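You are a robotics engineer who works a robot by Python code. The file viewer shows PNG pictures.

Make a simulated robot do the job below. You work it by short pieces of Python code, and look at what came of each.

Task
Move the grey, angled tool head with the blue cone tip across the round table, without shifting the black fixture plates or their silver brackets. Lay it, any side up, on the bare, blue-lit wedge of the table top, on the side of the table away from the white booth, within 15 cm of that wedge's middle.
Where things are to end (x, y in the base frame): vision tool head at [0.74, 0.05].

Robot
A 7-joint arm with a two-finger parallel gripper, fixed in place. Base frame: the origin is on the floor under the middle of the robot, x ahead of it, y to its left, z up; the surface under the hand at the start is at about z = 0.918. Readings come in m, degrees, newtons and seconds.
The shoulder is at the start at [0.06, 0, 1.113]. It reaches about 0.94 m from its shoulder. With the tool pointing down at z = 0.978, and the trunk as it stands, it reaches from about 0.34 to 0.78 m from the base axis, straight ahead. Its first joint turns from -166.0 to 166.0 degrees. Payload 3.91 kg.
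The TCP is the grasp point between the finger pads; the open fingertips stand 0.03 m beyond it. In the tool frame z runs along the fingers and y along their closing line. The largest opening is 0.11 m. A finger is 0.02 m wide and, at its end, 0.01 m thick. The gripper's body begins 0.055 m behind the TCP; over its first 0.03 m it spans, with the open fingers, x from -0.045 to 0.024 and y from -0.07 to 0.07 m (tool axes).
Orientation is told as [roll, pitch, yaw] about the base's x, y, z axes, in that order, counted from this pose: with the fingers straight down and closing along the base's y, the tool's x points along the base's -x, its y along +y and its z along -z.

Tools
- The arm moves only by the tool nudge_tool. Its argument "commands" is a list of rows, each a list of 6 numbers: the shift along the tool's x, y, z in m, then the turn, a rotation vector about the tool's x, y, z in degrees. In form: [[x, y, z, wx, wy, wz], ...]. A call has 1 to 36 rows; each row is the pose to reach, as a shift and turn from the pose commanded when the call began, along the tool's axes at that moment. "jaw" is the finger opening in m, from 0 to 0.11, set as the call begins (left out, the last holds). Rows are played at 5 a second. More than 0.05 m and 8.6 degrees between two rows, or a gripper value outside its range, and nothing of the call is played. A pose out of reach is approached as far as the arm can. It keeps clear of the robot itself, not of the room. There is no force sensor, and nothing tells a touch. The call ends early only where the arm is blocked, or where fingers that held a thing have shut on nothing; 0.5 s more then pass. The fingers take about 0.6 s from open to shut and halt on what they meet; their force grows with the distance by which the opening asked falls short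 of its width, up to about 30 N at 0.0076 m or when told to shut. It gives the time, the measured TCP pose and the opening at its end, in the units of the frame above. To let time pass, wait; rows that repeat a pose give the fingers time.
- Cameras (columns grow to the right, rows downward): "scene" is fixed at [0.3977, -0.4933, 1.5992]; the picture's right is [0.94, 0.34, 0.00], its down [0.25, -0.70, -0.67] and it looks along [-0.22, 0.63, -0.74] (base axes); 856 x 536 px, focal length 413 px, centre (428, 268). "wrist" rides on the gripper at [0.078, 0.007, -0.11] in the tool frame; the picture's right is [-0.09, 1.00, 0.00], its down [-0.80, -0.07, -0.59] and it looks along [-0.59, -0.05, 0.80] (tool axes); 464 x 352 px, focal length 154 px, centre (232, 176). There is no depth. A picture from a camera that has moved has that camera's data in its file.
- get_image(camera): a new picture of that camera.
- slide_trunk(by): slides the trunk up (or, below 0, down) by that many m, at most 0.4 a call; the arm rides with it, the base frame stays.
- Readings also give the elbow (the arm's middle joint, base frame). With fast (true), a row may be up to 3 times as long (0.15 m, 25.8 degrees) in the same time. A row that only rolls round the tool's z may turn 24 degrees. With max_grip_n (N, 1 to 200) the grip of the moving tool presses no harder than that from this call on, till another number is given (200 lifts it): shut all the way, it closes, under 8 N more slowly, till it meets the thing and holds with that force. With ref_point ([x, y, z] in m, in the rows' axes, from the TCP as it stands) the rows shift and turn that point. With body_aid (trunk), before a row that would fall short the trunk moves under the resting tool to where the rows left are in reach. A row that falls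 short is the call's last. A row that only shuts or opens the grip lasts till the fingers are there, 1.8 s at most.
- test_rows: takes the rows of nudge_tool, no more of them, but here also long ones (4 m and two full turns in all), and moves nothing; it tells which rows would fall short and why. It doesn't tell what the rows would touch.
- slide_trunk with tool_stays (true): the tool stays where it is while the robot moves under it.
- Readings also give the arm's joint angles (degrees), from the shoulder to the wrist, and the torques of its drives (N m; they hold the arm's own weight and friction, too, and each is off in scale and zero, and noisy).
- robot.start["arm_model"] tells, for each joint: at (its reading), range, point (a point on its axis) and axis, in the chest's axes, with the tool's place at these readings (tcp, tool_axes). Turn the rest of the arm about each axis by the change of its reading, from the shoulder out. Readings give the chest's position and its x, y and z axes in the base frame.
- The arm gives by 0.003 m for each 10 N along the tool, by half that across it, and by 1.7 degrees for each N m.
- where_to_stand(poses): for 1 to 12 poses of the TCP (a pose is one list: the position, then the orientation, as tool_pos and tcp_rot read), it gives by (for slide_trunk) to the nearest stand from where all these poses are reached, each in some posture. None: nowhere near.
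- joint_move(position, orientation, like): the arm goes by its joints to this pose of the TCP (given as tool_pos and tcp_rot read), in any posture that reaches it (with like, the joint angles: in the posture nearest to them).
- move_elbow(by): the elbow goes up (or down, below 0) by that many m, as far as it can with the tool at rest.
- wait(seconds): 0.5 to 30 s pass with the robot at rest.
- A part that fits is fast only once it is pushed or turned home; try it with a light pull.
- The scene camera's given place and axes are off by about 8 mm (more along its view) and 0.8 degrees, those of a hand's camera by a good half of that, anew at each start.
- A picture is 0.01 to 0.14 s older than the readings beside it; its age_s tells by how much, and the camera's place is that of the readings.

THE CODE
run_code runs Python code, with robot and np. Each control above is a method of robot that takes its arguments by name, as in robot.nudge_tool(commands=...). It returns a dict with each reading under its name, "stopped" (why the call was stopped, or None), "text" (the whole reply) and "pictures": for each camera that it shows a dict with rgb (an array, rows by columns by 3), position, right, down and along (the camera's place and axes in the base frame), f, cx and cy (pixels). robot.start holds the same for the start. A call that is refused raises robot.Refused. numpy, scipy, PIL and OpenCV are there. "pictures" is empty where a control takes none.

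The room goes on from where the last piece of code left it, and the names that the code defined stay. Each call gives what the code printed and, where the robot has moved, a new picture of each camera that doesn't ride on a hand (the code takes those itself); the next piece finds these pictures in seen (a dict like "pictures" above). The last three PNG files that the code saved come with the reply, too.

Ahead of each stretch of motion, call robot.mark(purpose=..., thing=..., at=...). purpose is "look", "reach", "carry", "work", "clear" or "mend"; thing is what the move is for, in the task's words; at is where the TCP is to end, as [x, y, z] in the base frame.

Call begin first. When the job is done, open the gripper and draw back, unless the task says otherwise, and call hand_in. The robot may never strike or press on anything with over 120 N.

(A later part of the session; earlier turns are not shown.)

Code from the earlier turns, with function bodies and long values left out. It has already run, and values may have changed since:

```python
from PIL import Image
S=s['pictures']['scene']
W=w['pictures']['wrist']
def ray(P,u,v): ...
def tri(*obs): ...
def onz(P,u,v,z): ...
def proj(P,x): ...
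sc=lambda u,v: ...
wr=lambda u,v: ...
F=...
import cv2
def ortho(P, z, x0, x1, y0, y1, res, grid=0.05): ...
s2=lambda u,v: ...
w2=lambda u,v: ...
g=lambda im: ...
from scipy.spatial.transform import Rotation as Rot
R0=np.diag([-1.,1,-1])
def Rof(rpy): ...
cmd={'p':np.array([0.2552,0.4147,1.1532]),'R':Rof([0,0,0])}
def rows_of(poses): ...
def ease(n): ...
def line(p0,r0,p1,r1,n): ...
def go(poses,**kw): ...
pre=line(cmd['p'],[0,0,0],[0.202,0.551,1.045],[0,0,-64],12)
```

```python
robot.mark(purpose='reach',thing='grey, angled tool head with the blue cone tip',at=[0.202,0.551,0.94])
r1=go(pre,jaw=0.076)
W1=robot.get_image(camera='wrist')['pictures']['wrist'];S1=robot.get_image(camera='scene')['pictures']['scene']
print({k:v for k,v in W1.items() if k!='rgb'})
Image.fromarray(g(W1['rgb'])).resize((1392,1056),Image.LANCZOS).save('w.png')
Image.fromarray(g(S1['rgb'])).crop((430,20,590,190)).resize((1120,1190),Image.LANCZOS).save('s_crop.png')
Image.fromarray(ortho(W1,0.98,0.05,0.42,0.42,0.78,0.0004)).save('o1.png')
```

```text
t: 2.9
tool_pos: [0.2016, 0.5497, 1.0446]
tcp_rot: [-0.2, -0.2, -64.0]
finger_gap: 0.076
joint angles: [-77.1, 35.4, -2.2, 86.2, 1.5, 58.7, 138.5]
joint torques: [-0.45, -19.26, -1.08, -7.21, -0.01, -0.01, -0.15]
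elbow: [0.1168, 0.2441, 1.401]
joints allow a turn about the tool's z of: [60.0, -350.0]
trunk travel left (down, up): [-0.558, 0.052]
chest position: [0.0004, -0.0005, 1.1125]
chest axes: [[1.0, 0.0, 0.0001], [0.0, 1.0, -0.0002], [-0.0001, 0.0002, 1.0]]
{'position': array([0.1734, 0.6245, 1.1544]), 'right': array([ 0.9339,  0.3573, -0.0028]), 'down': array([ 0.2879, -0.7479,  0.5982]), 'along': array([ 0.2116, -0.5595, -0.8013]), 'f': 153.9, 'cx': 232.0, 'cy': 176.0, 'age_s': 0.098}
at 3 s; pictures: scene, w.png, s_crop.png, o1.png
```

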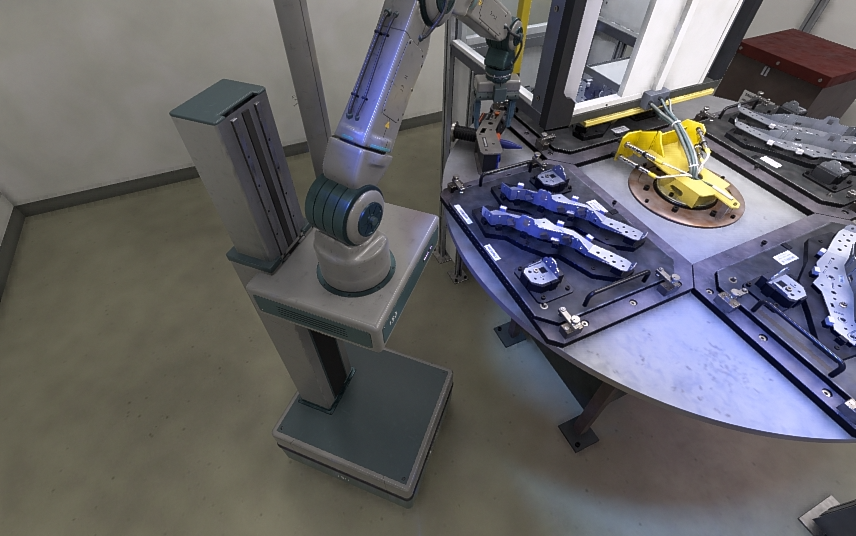

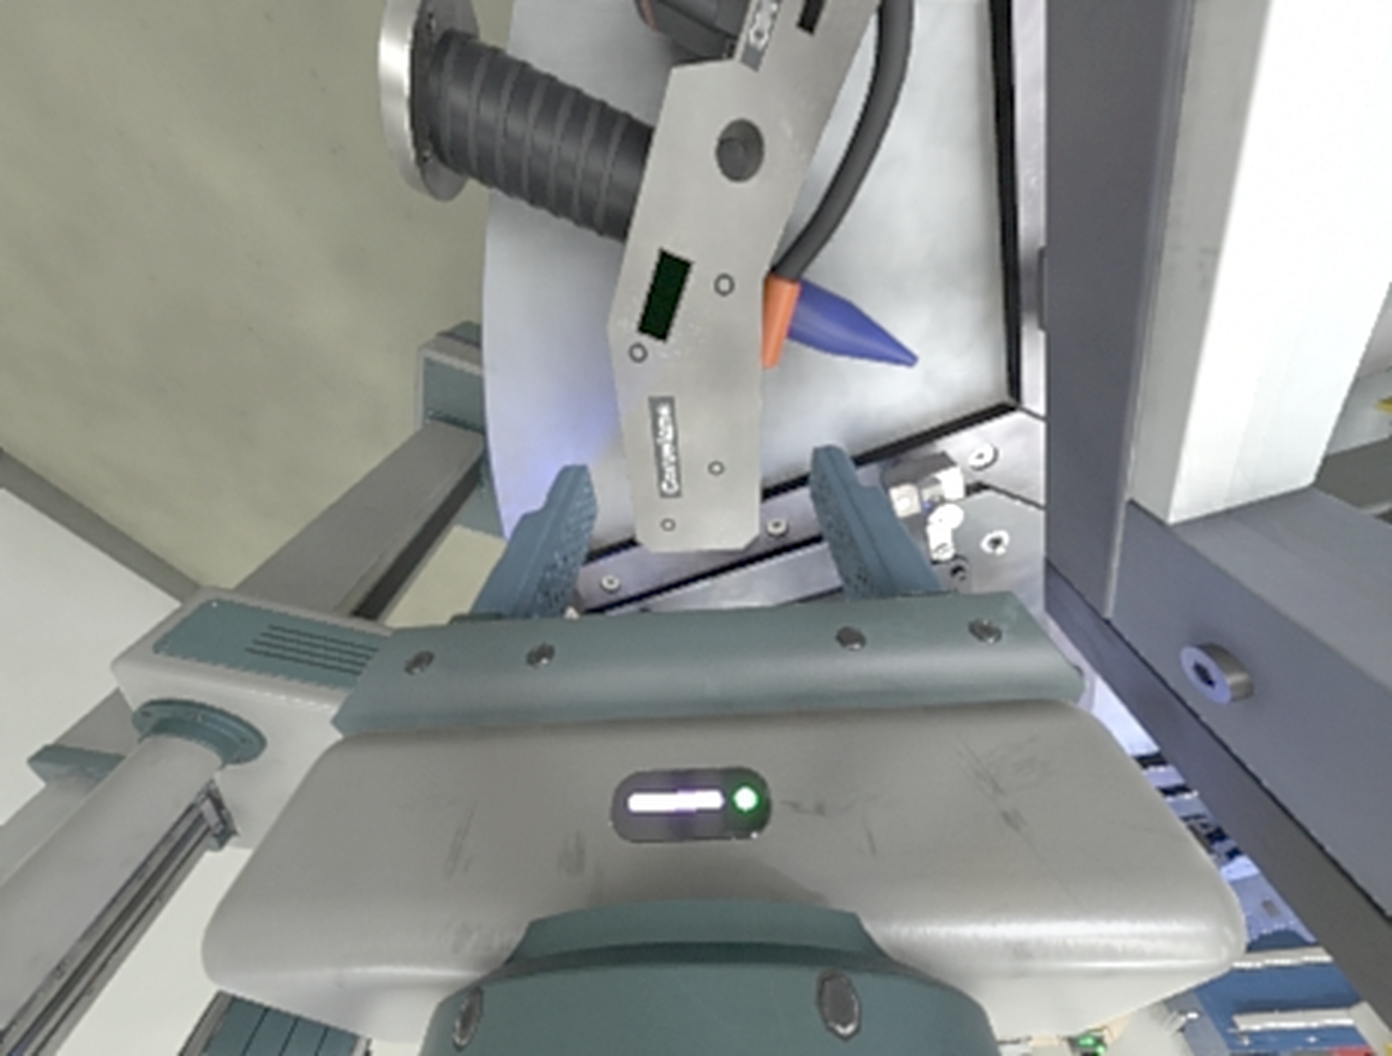

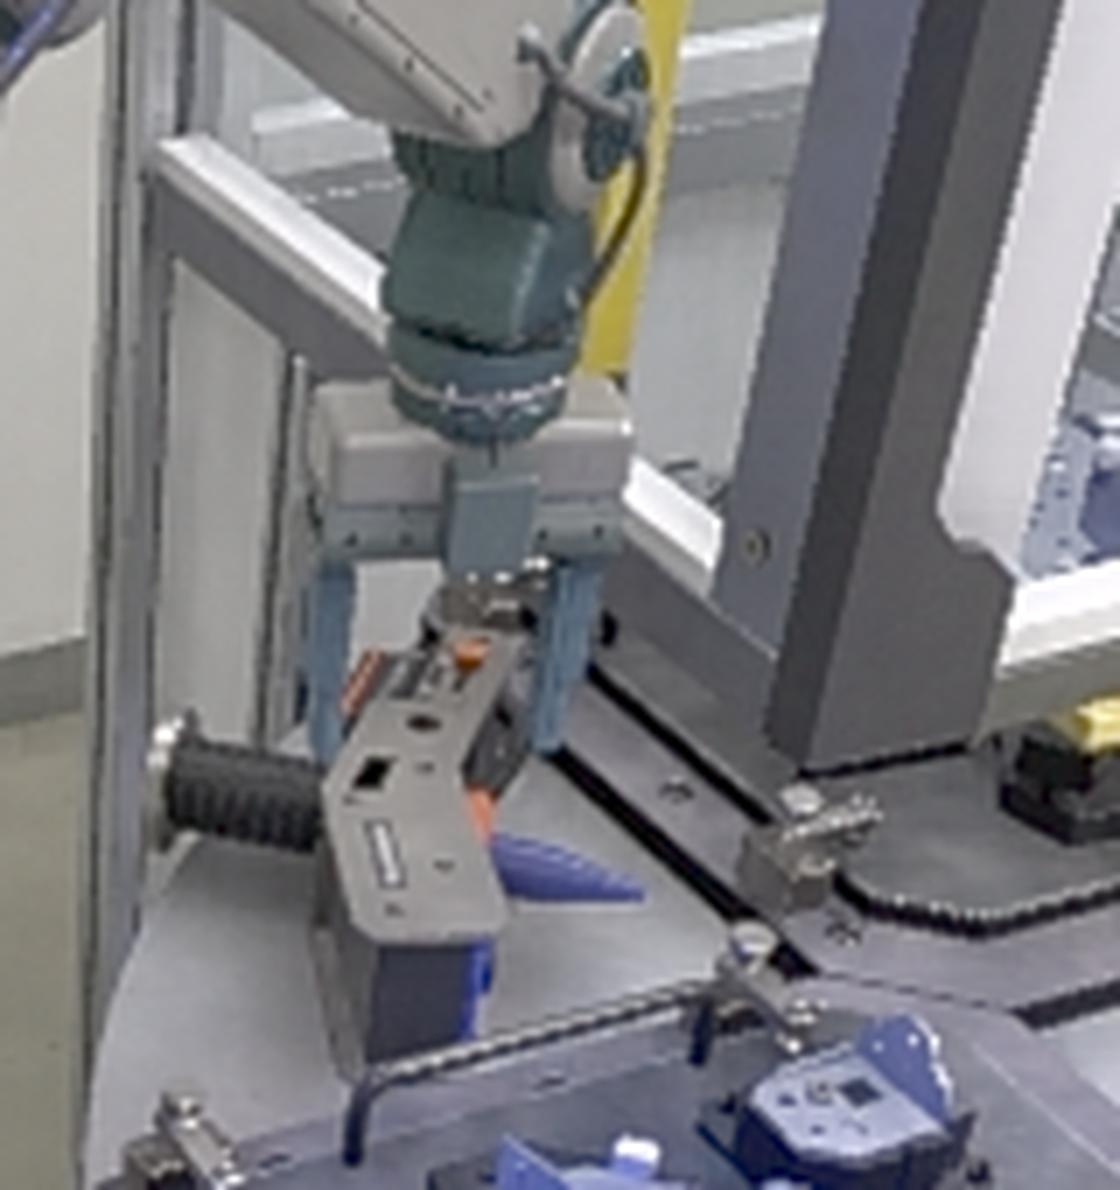

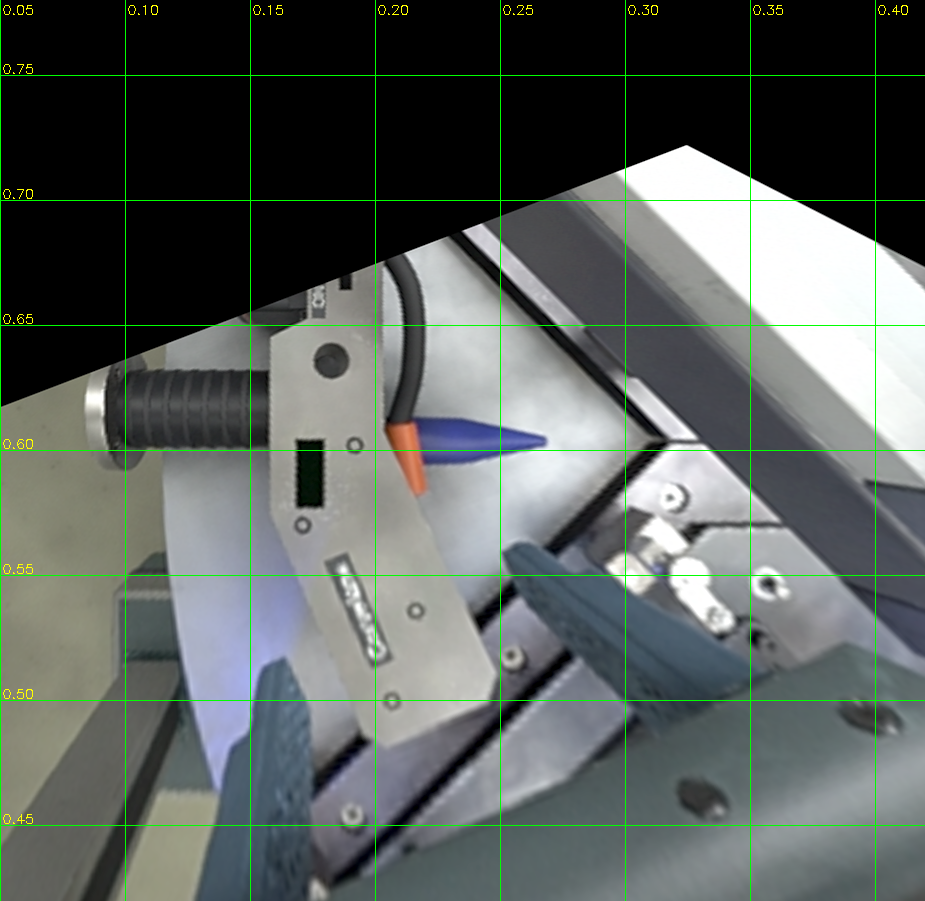

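```python
from scipy.optimize import least_squares
W['Rt']=Rof([0,0.1,0]);W['pt']=np.array([0.2552,0.4147,1.1532])
W1['Rt']=Rof(r1['tcp_rot']);W1['pt']=np.array(r1['tool_pos'])
w1=lambda u,v:(W1,u/3,v/3)
s1=lambda u,v:(S,430+u/7,20+v/7)
obs={k:[sc(*a),wr(*b)] for k,(a,b) in F.items()}
for k,p in {'screw1':(668,524),'screw2':(716,467),'screw3':(724,285),'screw4':(638,352),'win':(665,296),'circ':(740,150),'tip':(917,360),'label':(665,447),'platescrew1':(611,582),'platescrew2':(776,526),'boothscrew':(1204,673)}.items(): obs[k].append(w1(*p))
obs['hole']=[wr(844,510),w1(995,541)]
known=[(w1(586,464),W1,[0.008,-0.038,0.03]),(w1(813,449),W1,[0.008,0.038,0.03]),(wr(862,446),W,[0.008,0.055,0.03]),
 (s1(545,752),W1,[-0.008,0.043,0.03]),(sc(472,535),W,[0,-0.065,0.03])]
def adj(P,c):
    Q=dict(P)
    if 'Rt' in P: dR=Rot.from_rotvec(P['Rt']@c[3:6]).as_matrix();dp=P['Rt']@c[0:3]
    else: dR=Rot.from_rotvec(c[9:12]).as_matrix();dp=c[6:9]
    Q['position']=P['position']+dp
    for k in('right','down','along'):Q[k]=dR@P[k]
    return Q
def BA():
    keys=list(obs)
    def res(x):
        c=x[:12];X=x[12:].reshape(-1,3);r=[c[:3]/0.003,c[3:6]/np.radians(0.35),c[6:9]/0.006,c[9:12]/np.radians(0.6)]
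        for k,p in zip(keys,X):
            for P,u,v in obs[k]: r.append((proj(adj(P,c),p)-[u,v])/0.35)
        for (P,u,v),T,q in known: r.append((proj(adj(P,c),T['pt']+T['Rt']@q)-[u,v])/1.0)
        return np.concatenate(r)
    x0=np.r_[np.zeros(12),np.concatenate([tri(*obs[k])[0] for k in keys])]
    o=least_squares(res,x0,x_scale=0.005);sd=np.sqrt(np.diag(np.linalg.inv(o.jac.T@o.jac)))
    print('cost',o.cost,len(o.fun)-len(x0),o.x[:12].round(4),o.fun[-10:].round(1))
    for i,k in enumerate(keys): print(k,o.x[12+3*i:15+3*i].round(4),sd[12+3*i:15+3*i].round(4))
    return o.x[:12]
c=BA()
Image.fromarray(g(W1['rgb'])).crop((160,70,320,210)).resize((1280,1120),Image.LANCZOS).save('w.png')
```

```text
cost 26.39825924840263 47 [ 0.0049 -0.0008 -0.0036  0.0006  0.002  -0.0059  0.0059  0.0006 -0.0003
 -0.0023 -0.0099  0.0191] [ 0.9  1.1 -2.3  0.8 -1.4  0.6 -0.5 -0.4 -1.  -0.4]
screw1 [0.2063 0.4972 0.9726] [0.0006 0.0007 0.0013]
screw2 [0.2162 0.5353 0.972 ] [0.0006 0.0006 0.0013]
screw3 [0.19   0.605  0.9723] [0.0006 0.0007 0.0014]
screw4 [0.168  0.5712 0.9718] [0.0006 0.0007 0.0013]
win [0.1714 0.5939 0.9724] [0.0006 0.0007 0.0014]
circ [0.1795 0.6414 0.9719] [0.0007 0.0007 0.0016]
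tip [0.2899 0.6045 0.9367] [0.0006 0.0006 0.0016]
label [0.1917 0.5361 0.9716] [0.0006 0.0007 0.0013]
platescrew1 [0.1952 0.3947 0.9182] [0.0009 0.0009 0.0014]
platescrew2 [0.2812 0.4823 0.9196] [0.0007 0.0007 0.0015]
ps3 [0.3707 0.6312 0.9195] [0.0011 0.0016 0.0023]
ps4 [0.2815 0.7199 0.9187] [0.001  0.0023 0.0027]
knob [0.1617 0.3668 0.9562] [0.001  0.0009 0.0016]
boothscrew [0.3053 0.5888 1.0953] [0.0005 0.0006 0.0012]
hole [0.4069 0.5304 0.9326] [0.0013 0.0008 0.0021]
at 3 s; pictures: w.png
```

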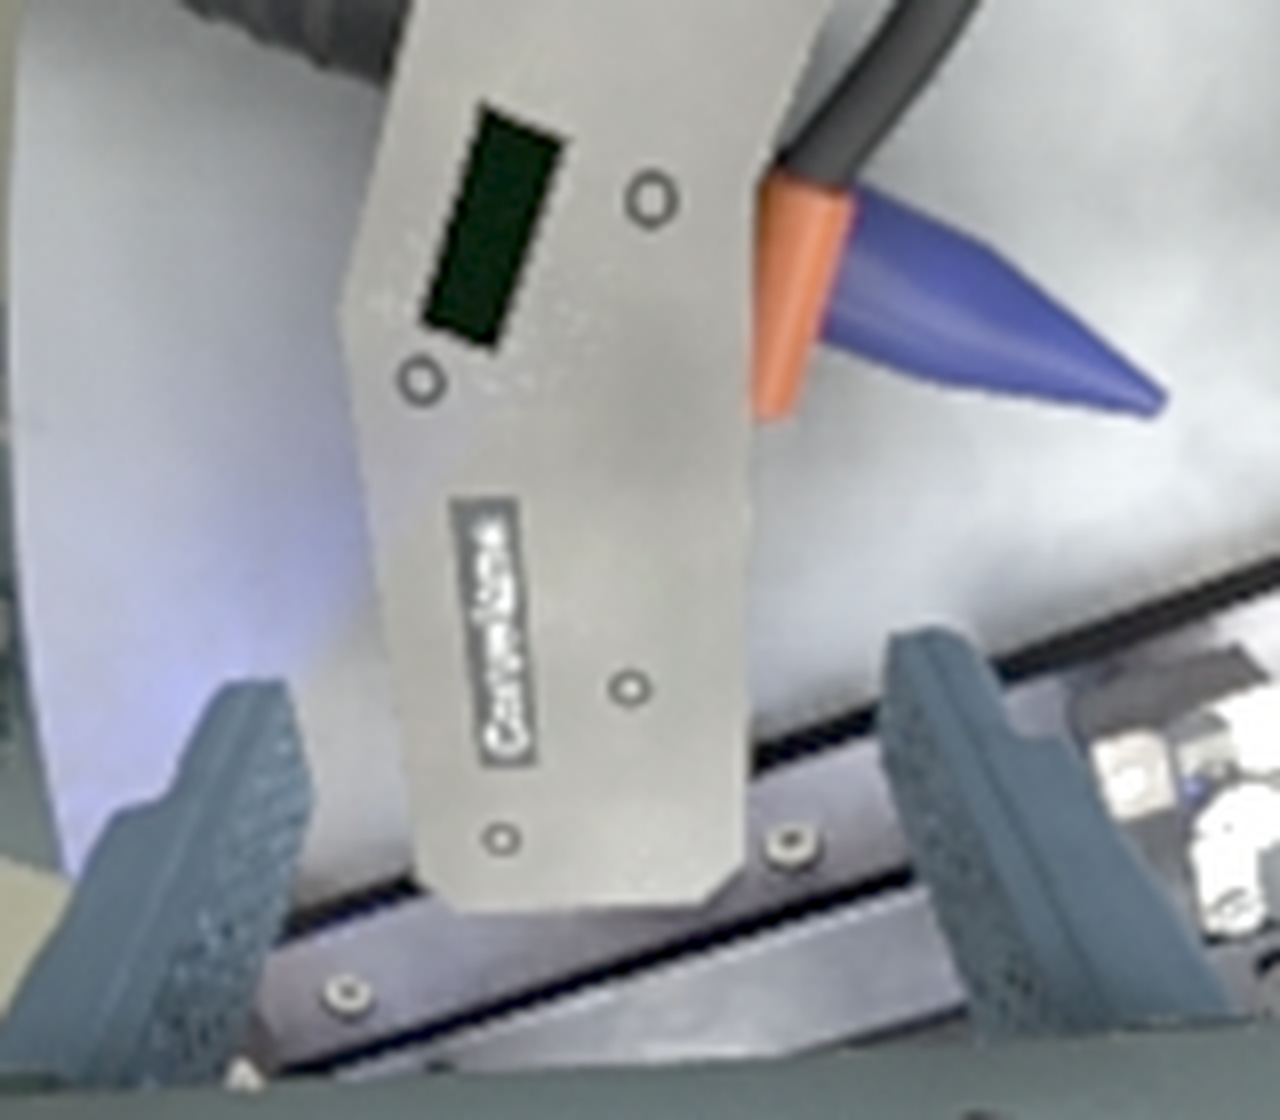

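```python
A=lambda o:(adj(o[0],c),o[1],o[2])
w8=lambda u,v:(W1,160+u/8,70+v/8)
L1,L2,Rr1,Rr2=[onz(*A(w8(*p)),0.972) for p in [(338,315),(420,882),(756,190),(745,865)]]
print(L1,L2,Rr1,Rr2)
for a,b in((L1,L2),(Rr1,Rr2)): print(np.degrees(np.arctan2(*(b-a)[1::-1])))
print([onz(*A(w2(*p)),0.972) for p in [(600,214),(195,455),(685,445),(272,666)]])
n=np.array([np.cos(np.radians(25)),np.sin(np.radians(25)),0]);a=np.array([-n[1],n[0],0])
pts={'L1':L1,'L2':L2,'R1':Rr1,'R2':Rr2,'orange_tip':tri(A(w8(773,418)),A(w2(515,538)))[0],'orange_base':tri(A(w8(815,190)),A(w2(648,485)))[0],'cone_edge':onz(*A(w8(930,380)),0.937),'cone_edge2':onz(*A(w8(1050,398)),0.937),'tcp':W1['pt'],
'botcorner':tri(A(s2(412,690)),A(w2(482,250)))[0],'flange1':onz(*A(w1(432,198)),0.937),'h1':onz(*A(w1(620,238)),0.937)}
for k,p in pts.items(): print(k,p,'n',round(p@n,4),'a',round(p@a,4))
Image.fromarray(ortho(adj(W1,c),0.937,0.03,0.40,0.42,0.78,0.0004)).save('o1.png')
Image.fromarray(ortho(adj(W,c),0.972,0.03,0.40,0.42,0.78,0.0004)).save('o3.png')
Image.fromarray(ortho(adj(S,c),0.902,0.1,1.1,-0.25,0.8,0.001)).save('o2.png')
```

```text
[0.1542 0.5753 0.972 ] [0.1952 0.4809 0.972 ] [0.2026 0.6112 0.972 ] [0.2515 0.5074 0.972 ]
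-66.52363166507013
-64.77495660382172
[array([0.1535, 0.5757, 0.972 ]), array([0.194 , 0.4839, 0.972 ]), array([0.2023, 0.6133, 0.972 ]), array([0.2497, 0.5109, 0.972 ])]
L1 [0.1542 0.5753 0.972 ] n 0.3829 a 0.4562
L2 [0.1952 0.4809 0.972 ] n 0.3801 a 0.3533
R1 [0.2026 0.6112 0.972 ] n 0.4419 a 0.4683
R2 [0.2515 0.5074 0.972 ] n 0.4424 a 0.3536
orange_tip [0.2226 0.5815 0.9581] n 0.4475 a 0.4329
orange_base [0.2122 0.6133 0.9618] n 0.4515 a 0.4662
cone_edge [0.25   0.5924 0.937 ] n 0.4769 a 0.4312
cone_edge2 [0.2712 0.5973 0.937 ] n 0.4982 a 0.4267
tcp [0.2016 0.5497 1.0446] n 0.415 a 0.413
botcorner [0.1547 0.5801 0.9024] n 0.3854 a 0.4604
flange1 [0.0754 0.587  0.937 ] n 0.3164 a 0.5001
h1 [0.1474 0.6008 0.937 ] n 0.3875 a 0.4822
at 3 s; pictures: o1.png, o3.png, o2.png
```

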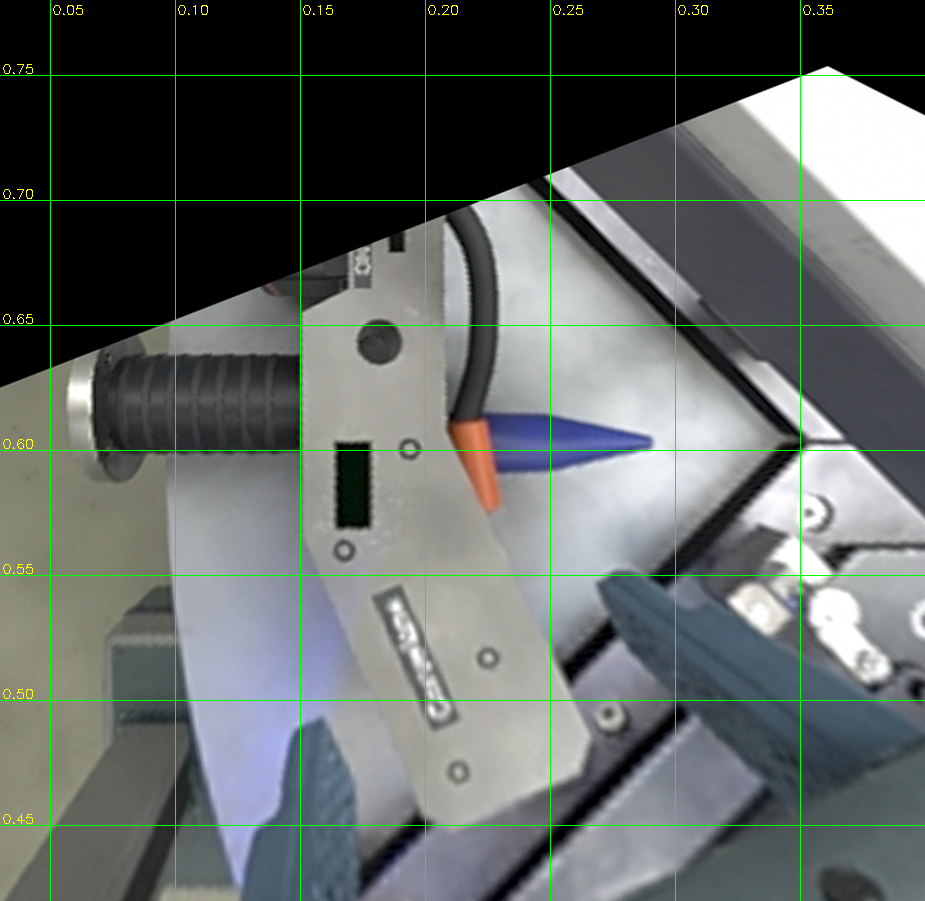

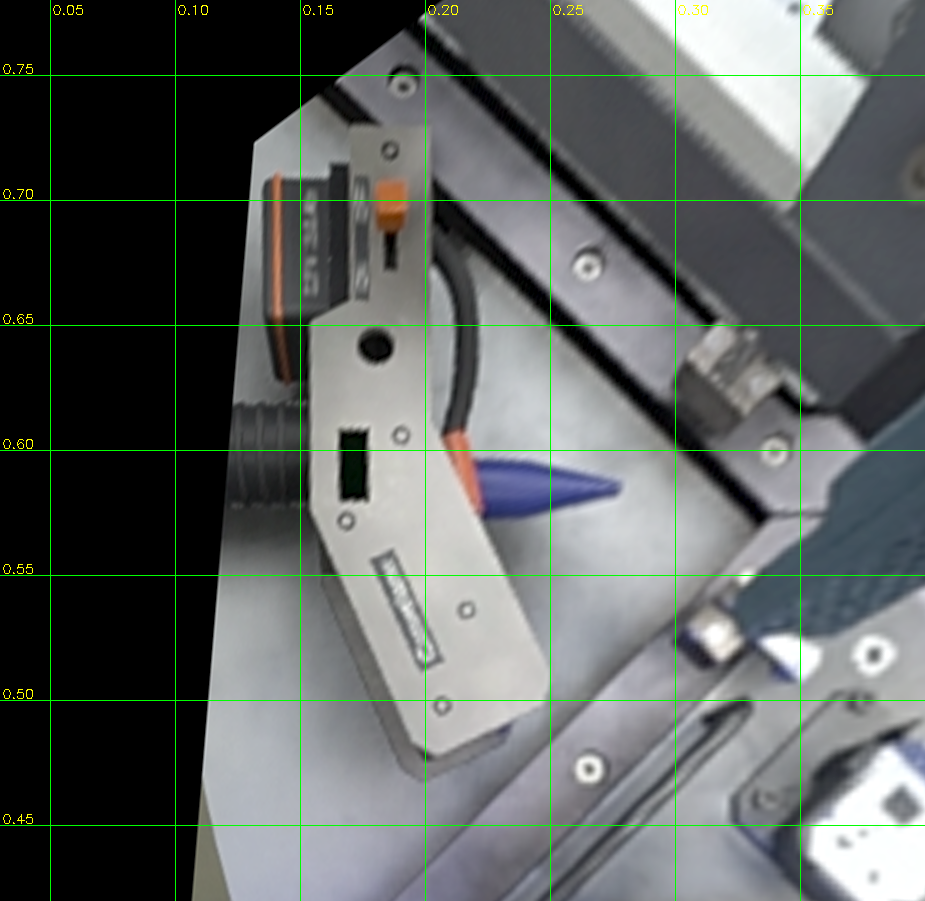

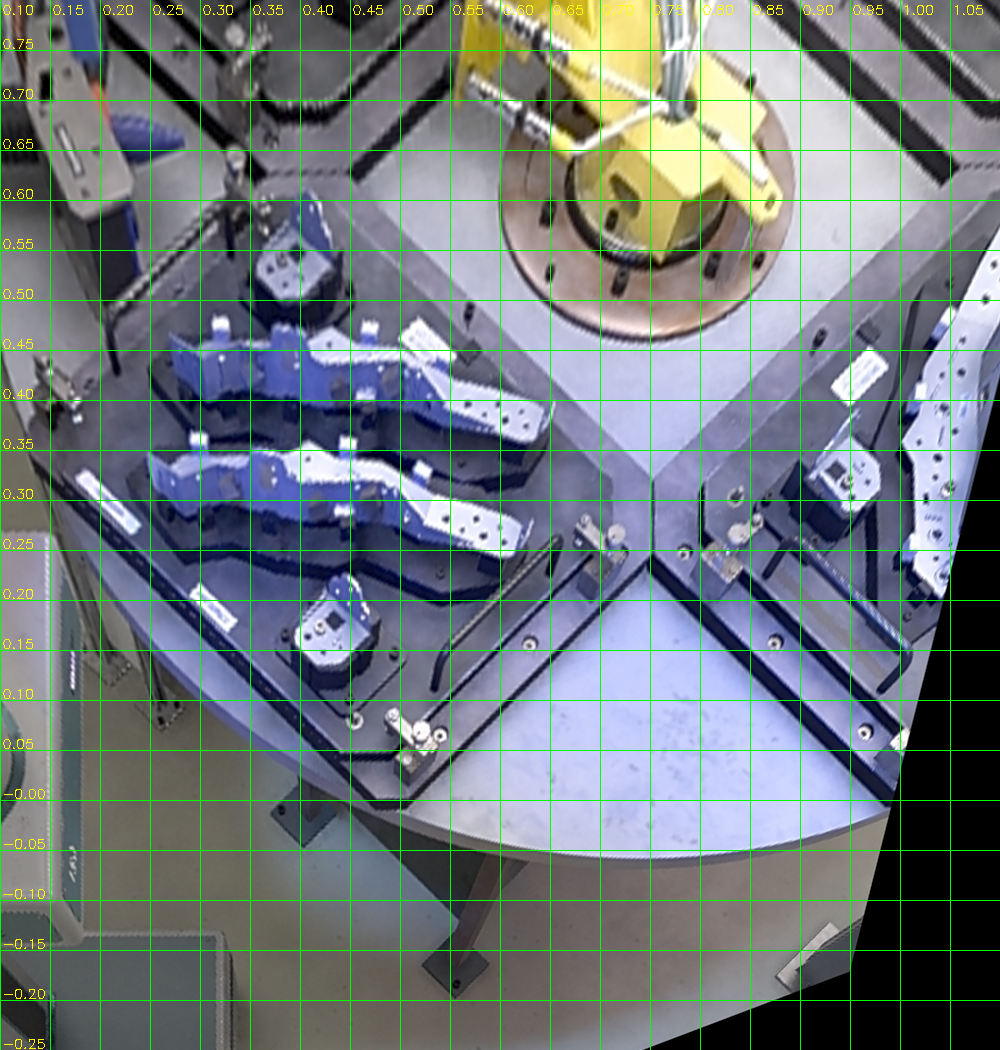

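```python
from scipy.ndimage import map_coordinates, gaussian_filter
import matplotlib; matplotlib.use('Agg')
```

```text
Traceback (most recent call last):
  File "code9", line 3, in <module>
    import matplotlib; matplotlib.use('Agg')
    ^^^^^^^^^^^^^^^^^
ModuleNotFoundError: No module named 'matplotlib'
at 3 s; pictures: none, as the robot has not moved
```

```python
from scipy.ndimage import map_coordinates, gaussian_filter
def samp(P,X):
    Q=adj(P,c);R=X-Q['position'];zz=R@Q['along']
    u=Q['cx']+Q['f']*(R@Q['right'])/zz-0.5;v=Q['cy']+Q['f']*(R@Q['down'])/zz-0.5
    return map_coordinates(P['rgb'].astype(float).mean(2),[v,u],order=1)
# profile across right plate edge of destination wedge, on plane z=0.918
def prof(P,p0,p1,z,rng=0.03):
    p0=np.array(p0);p1=np.array(p1);d=(p1-p0)/np.linalg.norm(p1-p0);m=np.array([-d[1],d[0]])
    ts=np.arange(-rng,rng,0.001);ss=np.linspace(0,1,40)
    X=p0+ss[:,None,None]*(p1-p0)+ts[None,:,None]*m
    X=np.concatenate([X,np.full(X.shape[:2]+(1,),z)],-1)
    cam=adj(P,c)['position']
    print('cam offset',round((cam[:2]-p0)@m,4),'height',round(cam[2]-z,4))
    print([(int(round(t*1000)),int(v)) for t,v in zip(ts,samp(P,X).mean(0))])
prof(S,[0.80,0.165],[0.86,0.105],0.918)
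prof(W1,[0.29,0.528],[0.33,0.568],0.918,0.02)
prof(W1,[0.33,0.632],[0.29,0.672],0.918,0.02)
prof(W,[0.33,0.632],[0.29,0.672],0.918,0.025)
# table rim in both wrist views
for z in (0.896,0.900,0.904):
    print(z,[onz(*A(wr(*p)),z)[:2] for p in [(600,105),(680,52),(790,2)]],[onz(*A(w1(*p)),z)[:2] for p in [(503,535),(493,470),(483,380)]])
Image.fromarray(g(((S['rgb'].astype(float)+S1['rgb'])/2))).crop((468,135,508,178)).resize((1000,1075),Image.BICUBIC).save('s_crop.png')
Image.fromarray(g(W['rgb'])).crop((255,35,345,120)).resize((1080,1020),Image.BICUBIC).save('w.png')
```

```text
cam offset -0.7454 height 0.6809
[(-30, 194), (-29, 193), (-28, 191), (-27, 189), (-26, 187), (-25, 184), (-24, 182), (-23, 179), (-22, 176), (-21, 173), (-20, 169), (-19, 166), (-18, 163), (-17, 160), (-16, 157), (-15, 154), (-14, 152), (-13, 150), (-12, 146), (-11, 135), (-10, 109), (-9, 76), (-8, 46), (-7, 27), (-6, 17), (-5, 16), (-4, 17), (-3, 19), (-2, 20), (-1, 20), (0, 20), (1, 20), (2, 20), (3, 19), (4, 18), (5, 19), (6, 32), (7, 57), (8, 91), (9, 128), (10, 156), (11, 169), (12, 167), (13, 162), (14, 159), (15, 157), (16, 156), (17, 156), (18, 155), (19, 154), (20, 152), (21, 152), (22, 151), (23, 149), (24, 148), (25, 146), (26, 143), (27, 140), (28, 137), (29, 133)]
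cam offset 0.1555 height 0.24
[(-20, 64), (-19, 65), (-18, 66), (-17, 66), (-16, 66), (-15, 66), (-14, 65), (-13, 65), (-12, 65), (-11, 66), (-10, 66), (-9, 67), (-8, 65), (-7, 58), (-6, 48), (-5, 39), (-4, 32), (-3, 29), (-2, 28), (-1, 28), (0, 28), (1, 28), (2, 34), (3, 46), (4, 63), (5, 80), (6, 89), (7, 92), (8, 95), (9, 98), (10, 102), (11, 106), (12, 112), (13, 119), (14, 126), (15, 134), (16, 144), (17, 154), (18, 164), (19, 170)]
cam offset 0.1152 height 0.24
[(-20, 49), (-19, 49), (-18, 61), (-17, 78), (-16, 93), (-15, 89), (-14, 93), (-13, 96), (-12, 98), (-11, 98), (-10, 99), (-9, 103), (-8, 102), (-7, 65), (-6, 26), (-5, 9), (-4, 10), (-3, 10), (-2, 9), (-1, 7), (0, 21), (1, 54), (2, 84), (3, 91), (4, 94), (5, 99), (6, 105), (7, 112), (8, 119), (9, 127), (10, 133), (11, 139), (12, 144), (13, 149), (14, 153), (15, 158), (16, 161), (17, 165), (18, 168), (19, 171)]
cam offset 0.2611 height 0.3477
[(-25, 80), (-24, 82), (-23, 83), (-22, 83), (-21, 84), (-20, 84), (-19, 84), (-18, 85), (-17, 86), (-16, 86), (-15, 87), (-14, 88), (-13, 88), (-12, 87), (-11, 84), (-10, 78), (-9, 67), (-8, 52), (-7, 36), (-6, 22), (-5, 12), (-4, 6), (-3, 3), (-2, 2), (-1, 4), (0, 10), (1, 22), (2, 41), (3, 64), (4, 87), (5, 106), (6, 119), (7, 126), (8, 128), (9, 129), (10, 130), (11, 132), (12, 134), (13, 137), (14, 141), (15, 144), (16, 147), (17, 151), (18, 154), (19, 157), (20, 160), (21, 163), (22, 165), (23, 167), (24, 168)]
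0.896 [array([0.1275, 0.367 ]), array([0.1093, 0.4166]), array([0.0951, 0.4778])] [array([0.1139, 0.3904]), array([0.101 , 0.4423]), array([0.0887, 0.5005])]
0.9 [array([0.128 , 0.3676]), array([0.11  , 0.4166]), array([0.096 , 0.4772])] [array([0.1148, 0.394 ]), array([0.102 , 0.4451]), array([0.09  , 0.5024])]
0.904 [array([0.1285, 0.3681]), array([0.1106, 0.4167]), array([0.0968, 0.4766])] [array([0.1157, 0.3976]), array([0.1031, 0.448 ]), array([0.0912, 0.5044])]
at 3 s; pictures: s_crop.png, w.png
```

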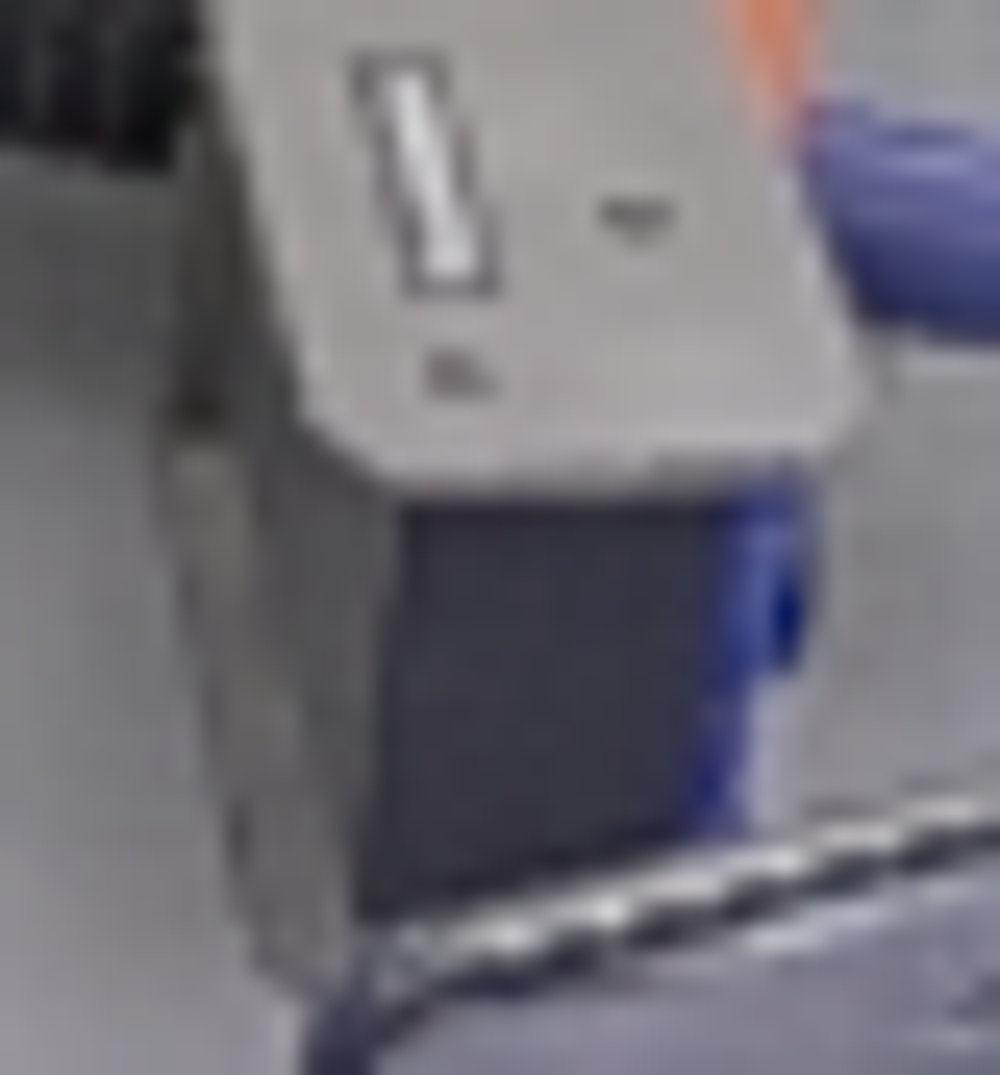

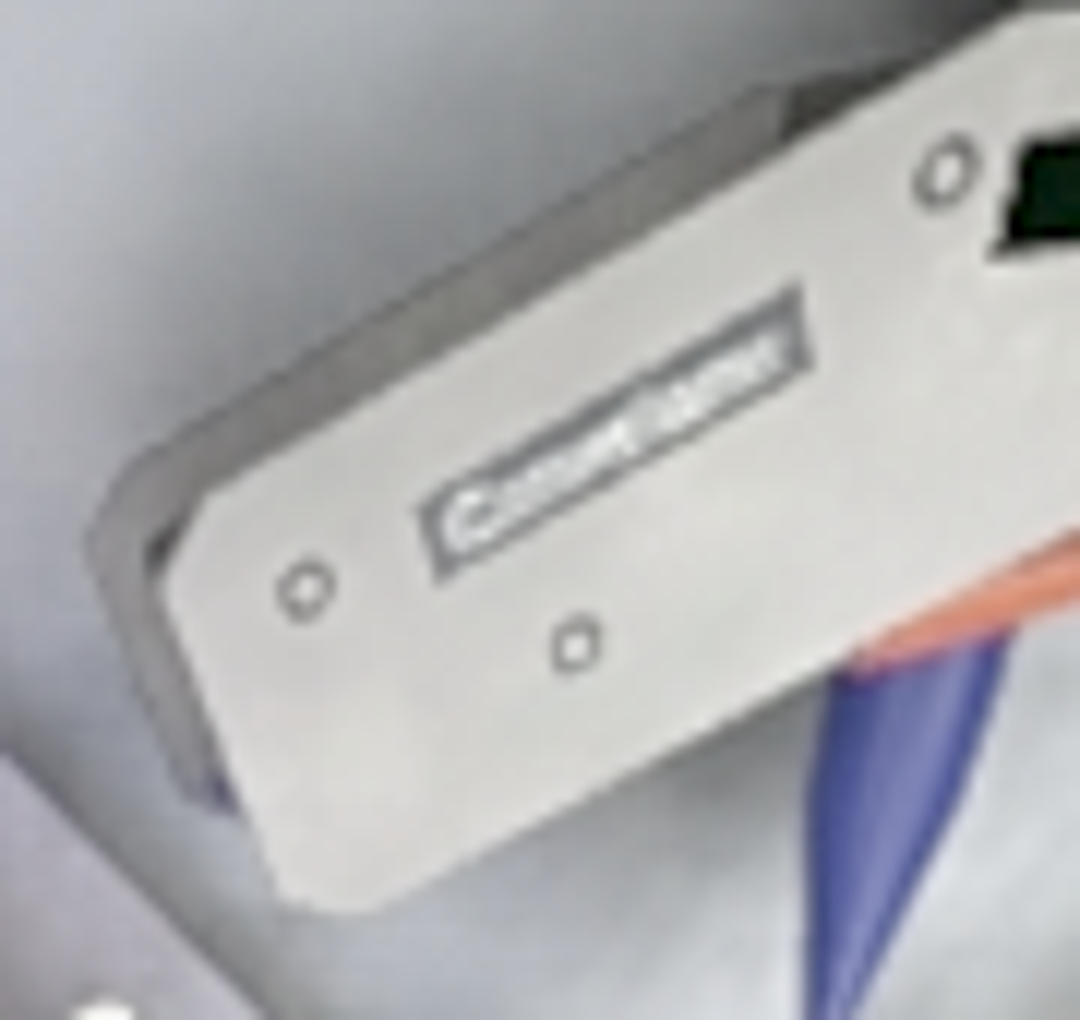

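```python
im=np.array(Image.fromarray(g(W['rgb'])).crop((275,140,355,215)).resize((1040,975),Image.BICUBIC))
Q=adj(W,c)
for z in (0.03,0.02,0.01,0,-0.01,-0.02,-0.03,-0.04,-0.05):
    for x in (0.01,-0.01):
        u=(proj(Q,W['pt']+W['Rt']@[x,0.055,z])-[275,140])*13
        cv2.circle(im,tuple(map(int,u)),3,(255,0,0),-1)
        if x>0: cv2.putText(im,str(z),(int(u[0])+60,int(u[1])),0,0.5,(255,255,0),1)
Image.fromarray(im).save('w.png')
gp=0.412*n+0.417*a;gp[2]=0.9338;print(gp)
```

```text
[0.19716699 0.55204907 0.9338    ]
at 3 s; pictures: w.png
```

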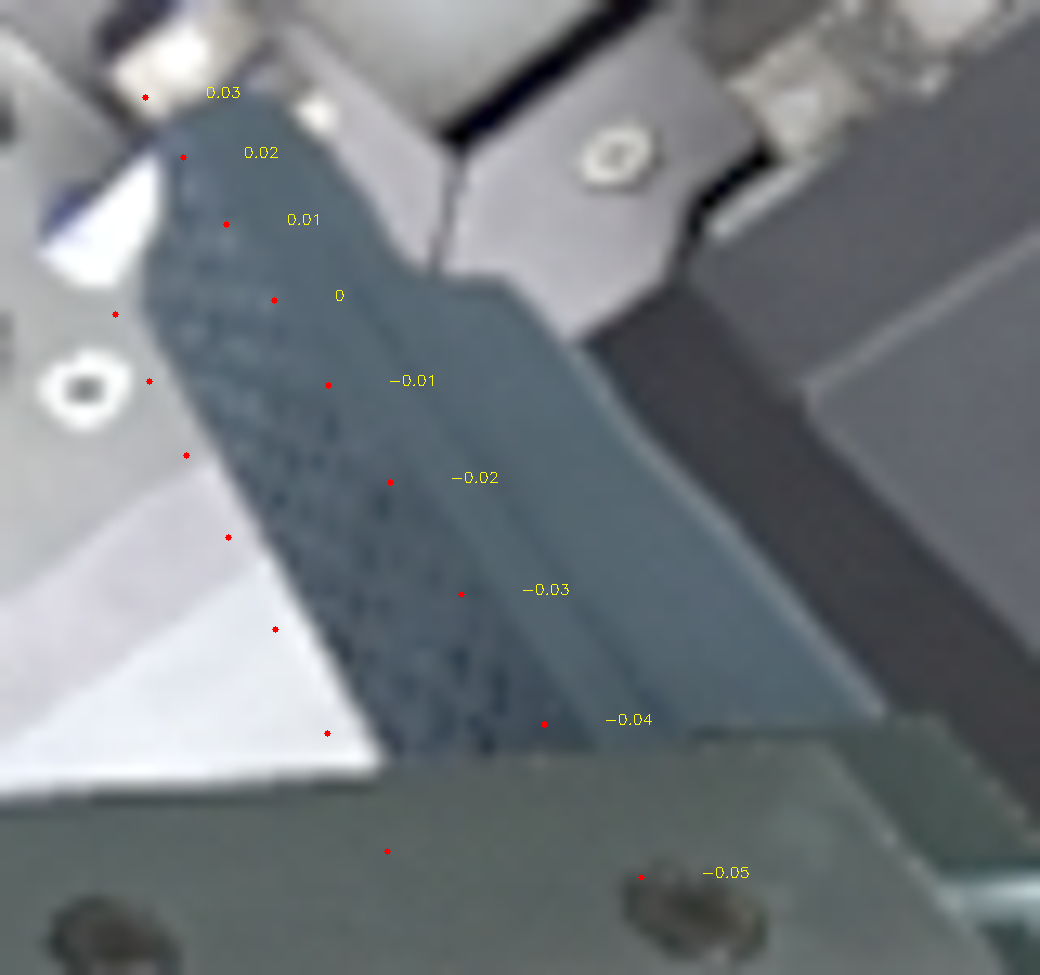

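```python
p0=cmd['p'].copy();poses=[]
for s in ease(8):
    h=min(1,s/0.35);h=3*h*h-2*h**3
    poses.append((np.r_[p0[:2]+(gp[:2]-p0[:2])*h,p0[2]+(gp[2]-p0[2])*s],[0,0,-64-h]))
r2=go(poses)
W2=robot.get_image(camera='wrist')['pictures']['wrist'];S2=robot.get_image(camera='scene')['pictures']['scene']
W2['Rt']=Rof(r2['tcp_rot']);W2['pt']=np.array(r2['tool_pos'])
Image.fromarray(g(W2['rgb'])).resize((1392,1056),Image.LANCZOS).save('w.png')
Image.fromarray(g(S2['rgb'])).crop((430,20,590,190)).resize((1120,1190),Image.LANCZOS).save('s_crop.png')
```

```text
t: 5.0
tool_pos: [0.198, 0.5514, 0.9332]
tcp_rot: [-0.2, -0.1, -64.7]
finger_gap: 0.076
joint angles: [-77.6, 44.5, -2.3, 90.1, 2.3, 45.7, 139.1]
joint torques: [-0.47, -20.86, -1.53, -6.36, -0.03, 0.0, -0.08]
elbow: [0.1233, 0.2878, 1.3565]
joints allow a turn about the tool's z of: [70.0, -360.0]
trunk travel left (down, up): [-0.558, 0.052]
chest position: [0.0005, -0.0004, 1.1125]
chest axes: [[1.0, 0.0, 0.0], [0.0, 1.0, -0.0003], [0.0, 0.0003, 1.0]]
at 5 s; pictures: scene, w.png, s_crop.png
```

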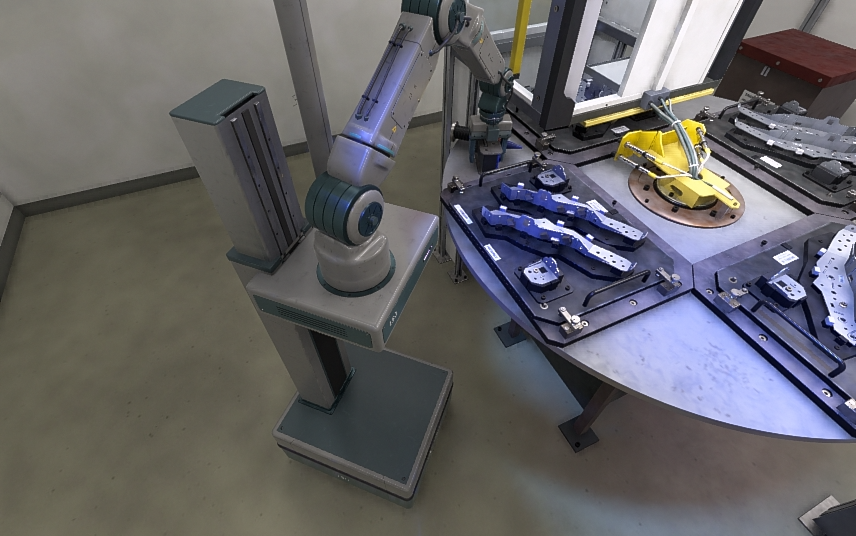

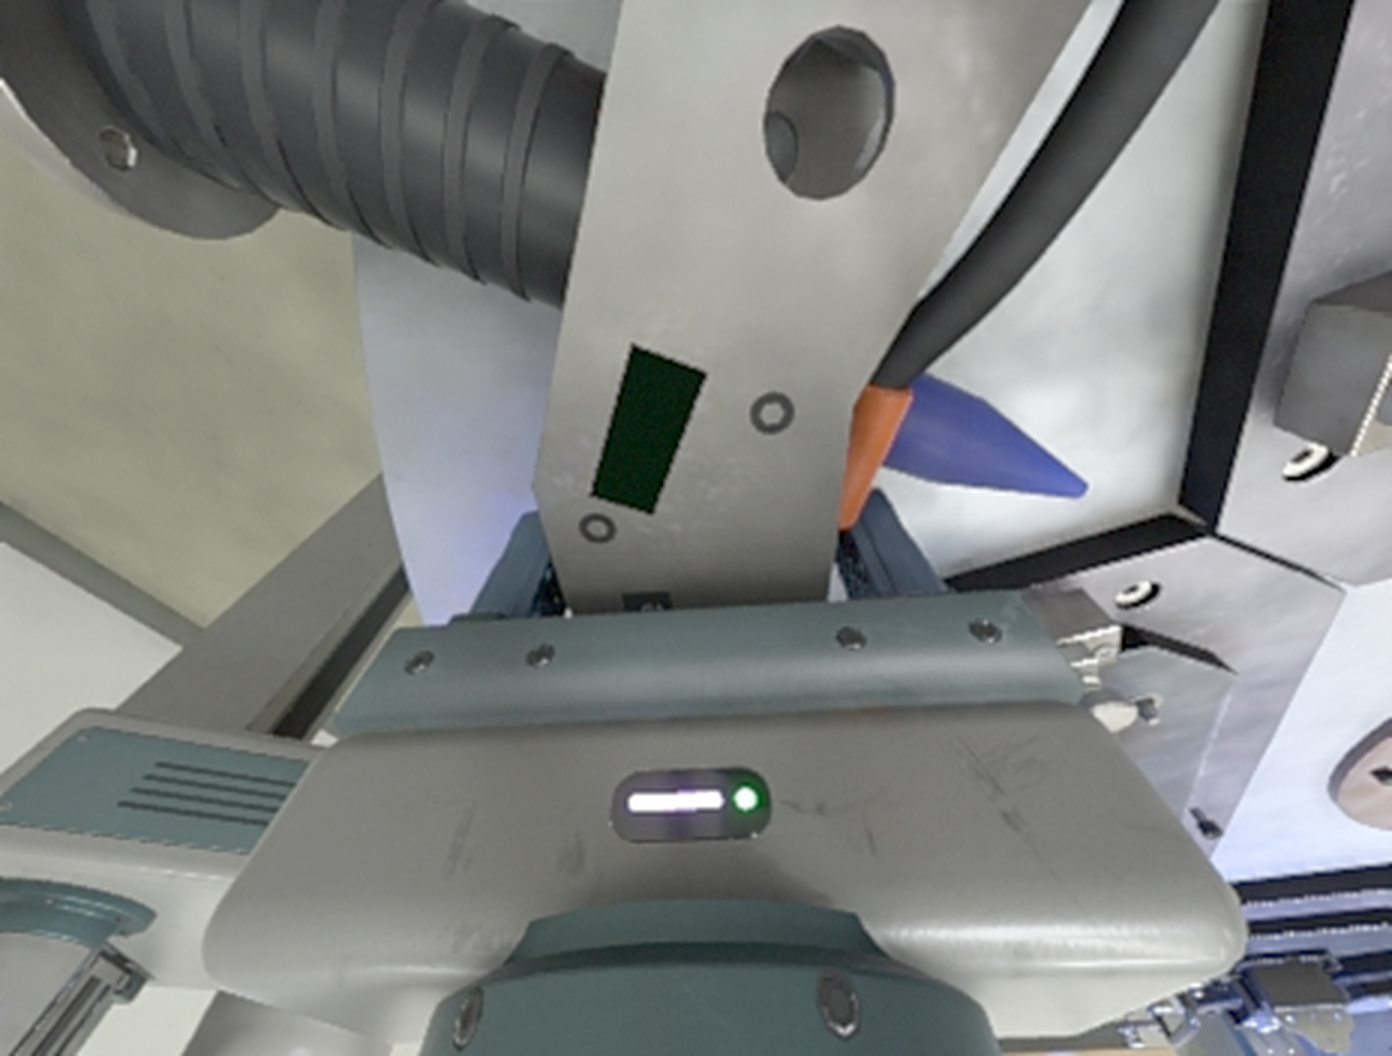

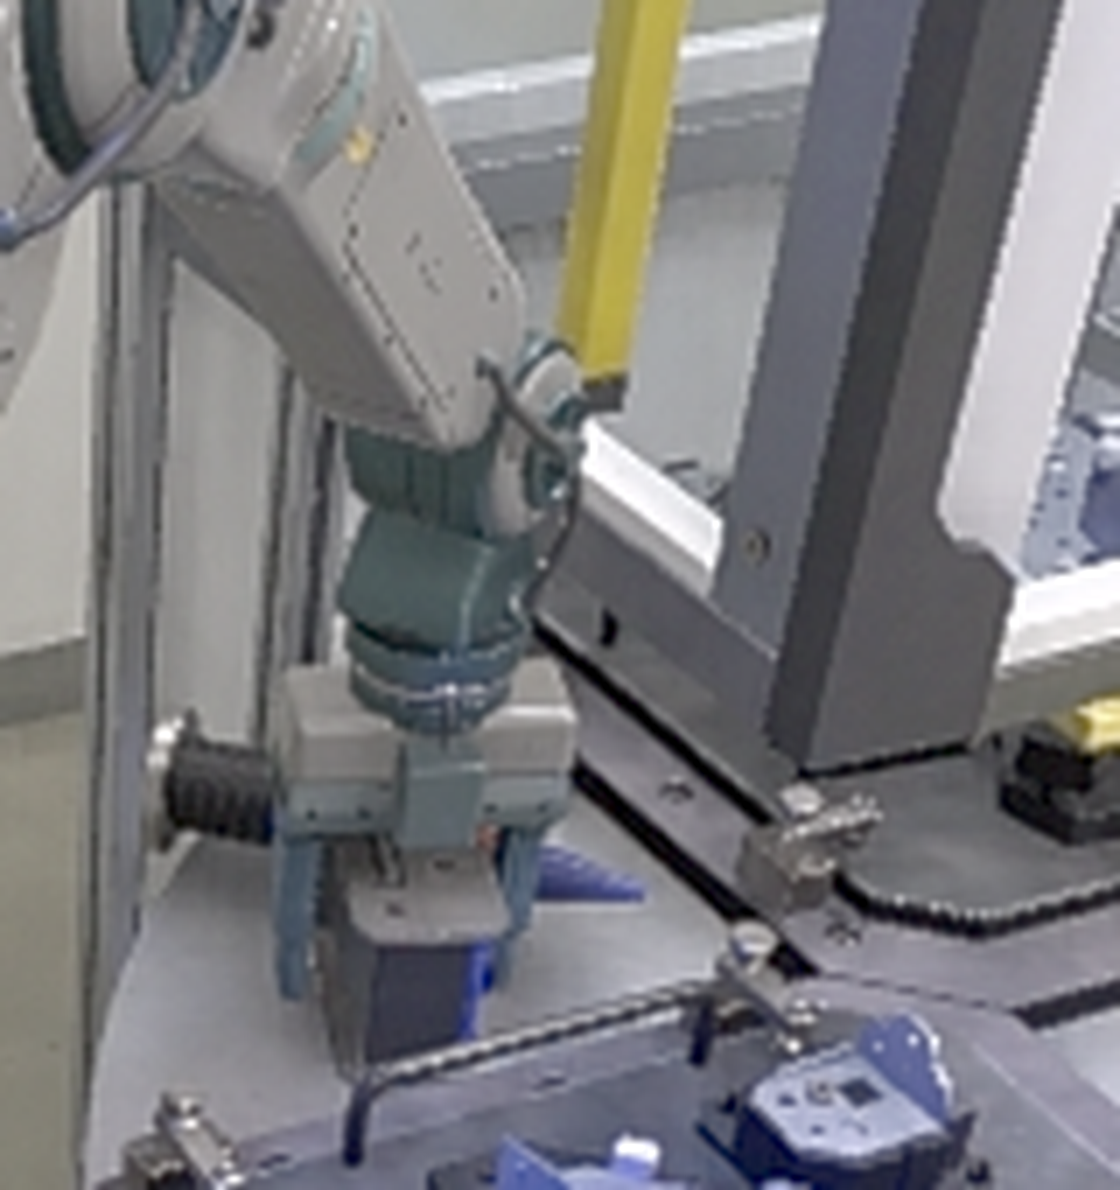

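```python
w22=lambda u,v:(W2,u/3,v/3)
for k,p in {'screw3':(772,413),'screw4':(597,528),'tip':(1087,488),'ps3':(1305,461)}.items(): obs[k].append(w22(*p))
c=BA()
outline=np.array([[0.154,0.576],[0.195,0.482],[0.205,0.478],[0.246,0.497],[0.251,0.508],[0.29,0.604],[0.222,0.66],[0.203,0.73],[0.17,0.73],[0.135,0.712],[0.135,0.657],[0.062,0.651],[0.062,0.587],[0.074,0.587]])
ctr=np.array([0.176,0.604])
Sc=adj(S,c)
apex,eL,eR=[onz(Sc,u/2,v/2,0.902)[:2] for u,v in[(1387,586),(1126,696),(1711,877)]]
rim=np.array([onz(Sc,u/2,v/2,0.902)[:2] for u,v in[(1130,706),(1240,766),(1400,829),(1550,864),(1700,878)]]+[onz(*A(w1(*p)),0.902)[:2] for p in [(503,535),(483,380),(490,190)]])
o=least_squares(lambda x:np.linalg.norm(rim-x[:2],axis=1)-x[2],[0.75,0.6,0.66]);tc=o.x;print(apex,eL,eR,tc,o.fun.round(3))
def clear(th,pos):
    R=Rot.from_euler('z',th,degrees=True).as_matrix()[:2,:2];P=(outline-ctr)@R.T+pos
    dl=(eL-apex)/np.linalg.norm(eL-apex);dr=(eR-apex)/np.linalg.norm(eR-apex)
    return np.round([((P-apex)@[-dl[1],dl[0]]).min(),((P-apex)@[dr[1],-dr[0]]).min(),(tc[2]-np.linalg.norm(P-tc[:2],axis=1)).min()],3),((gp[:2]-ctr)@R.T+pos).round(3)
for th in range(0,-121,-15): print(th,clear(th,[0.742,0.065]))
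print('bracket',tri(A(sc(494,855)),A(wr(580,458))),tri(A(sc(378,998)),A(wr(418,447))),tri(A(sc(840,752)),A(wr(780,562))))
```

```text
cost 42.07478399073236 55 [ 0.0033  0.001  -0.003   0.0084  0.0069 -0.0046  0.0076  0.0021  0.0035
 -0.0079 -0.0044  0.0172] [ 0.1  0.7 -2.6  0.5 -1.5  0.4 -0.6 -1.2 -1.3 -0.7]
screw1 [0.2066 0.4966 0.9714] [0.0005 0.0006 0.0012]
screw2 [0.2166 0.5346 0.9706] [0.0005 0.0006 0.0012]
screw3 [0.1902 0.6041 0.9704] [0.0005 0.0006 0.0012]
screw4 [0.168  0.5701 0.9711] [0.0005 0.0006 0.0011]
win [0.1718 0.5932 0.9708] [0.0005 0.0007 0.0013]
circ [0.1801 0.641  0.9696] [0.0006 0.0007 0.0013]
tip [0.2904 0.6037 0.9355] [0.0006 0.0004 0.0012]
label [0.1921 0.5354 0.9704] [0.0005 0.0006 0.0012]
platescrew1 [0.195  0.3938 0.9171] [0.0007 0.0008 0.0013]
platescrew2 [0.2812 0.4815 0.9176] [0.0006 0.0006 0.0013]
ps3 [0.3706 0.6305 0.9138] [0.0009 0.0006 0.0013]
ps4 [0.2817 0.7184 0.9158] [0.001  0.0021 0.0025]
knob [0.1616 0.3661 0.9558] [0.0008 0.0008 0.0016]
boothscrew [0.3061 0.5883 1.0939] [0.0005 0.0005 0.0011]
hole [0.4074 0.5295 0.9293] [0.0013 0.0007 0.0019]
[0.7492 0.2257] [ 0.5056 -0.0105] [ 0.9867 -0.0131] [0.74036949 0.59591532 0.65649866] [ 0.001 -0.001 -0.001 -0.001  0.001  0.     0.    -0.   ]
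0 (array([-0.003,  0.01 , -0.001]), array([0.763, 0.013]))
-15 (array([-0.012, -0.004, -0.004]), array([0.749, 0.009]))
-30 (array([-0.012, -0.01 , -0.002]), array([0.734, 0.009]))
-45 (array([-0.004, -0.008, -0.   ]), array([0.72 , 0.013]))
-60 (array([-0.004, -0.005,  0.009]), array([0.708, 0.021]))
-75 (array([0.002, 0.004, 0.015]), array([0.697, 0.031]))
-90 (array([0.017, 0.005, 0.012]), array([0.69 , 0.044]))
-105 (array([ 0.015, -0.004,  0.015]), array([0.686, 0.058]))
-120 (array([-0.003, -0.004,  0.024]), array([0.686, 0.073]))
bracket (array([0.2957, 0.3331, 1.0016]), [0.0081, 0.0081]) (array([0.2784, 0.2322, 1.0006]), [0.0104, 0.0104]) (array([0.4082, 0.4651, 0.9909]), [0.0014, 0.0014])
at 5 s; pictures: none, as the robot has not moved
```

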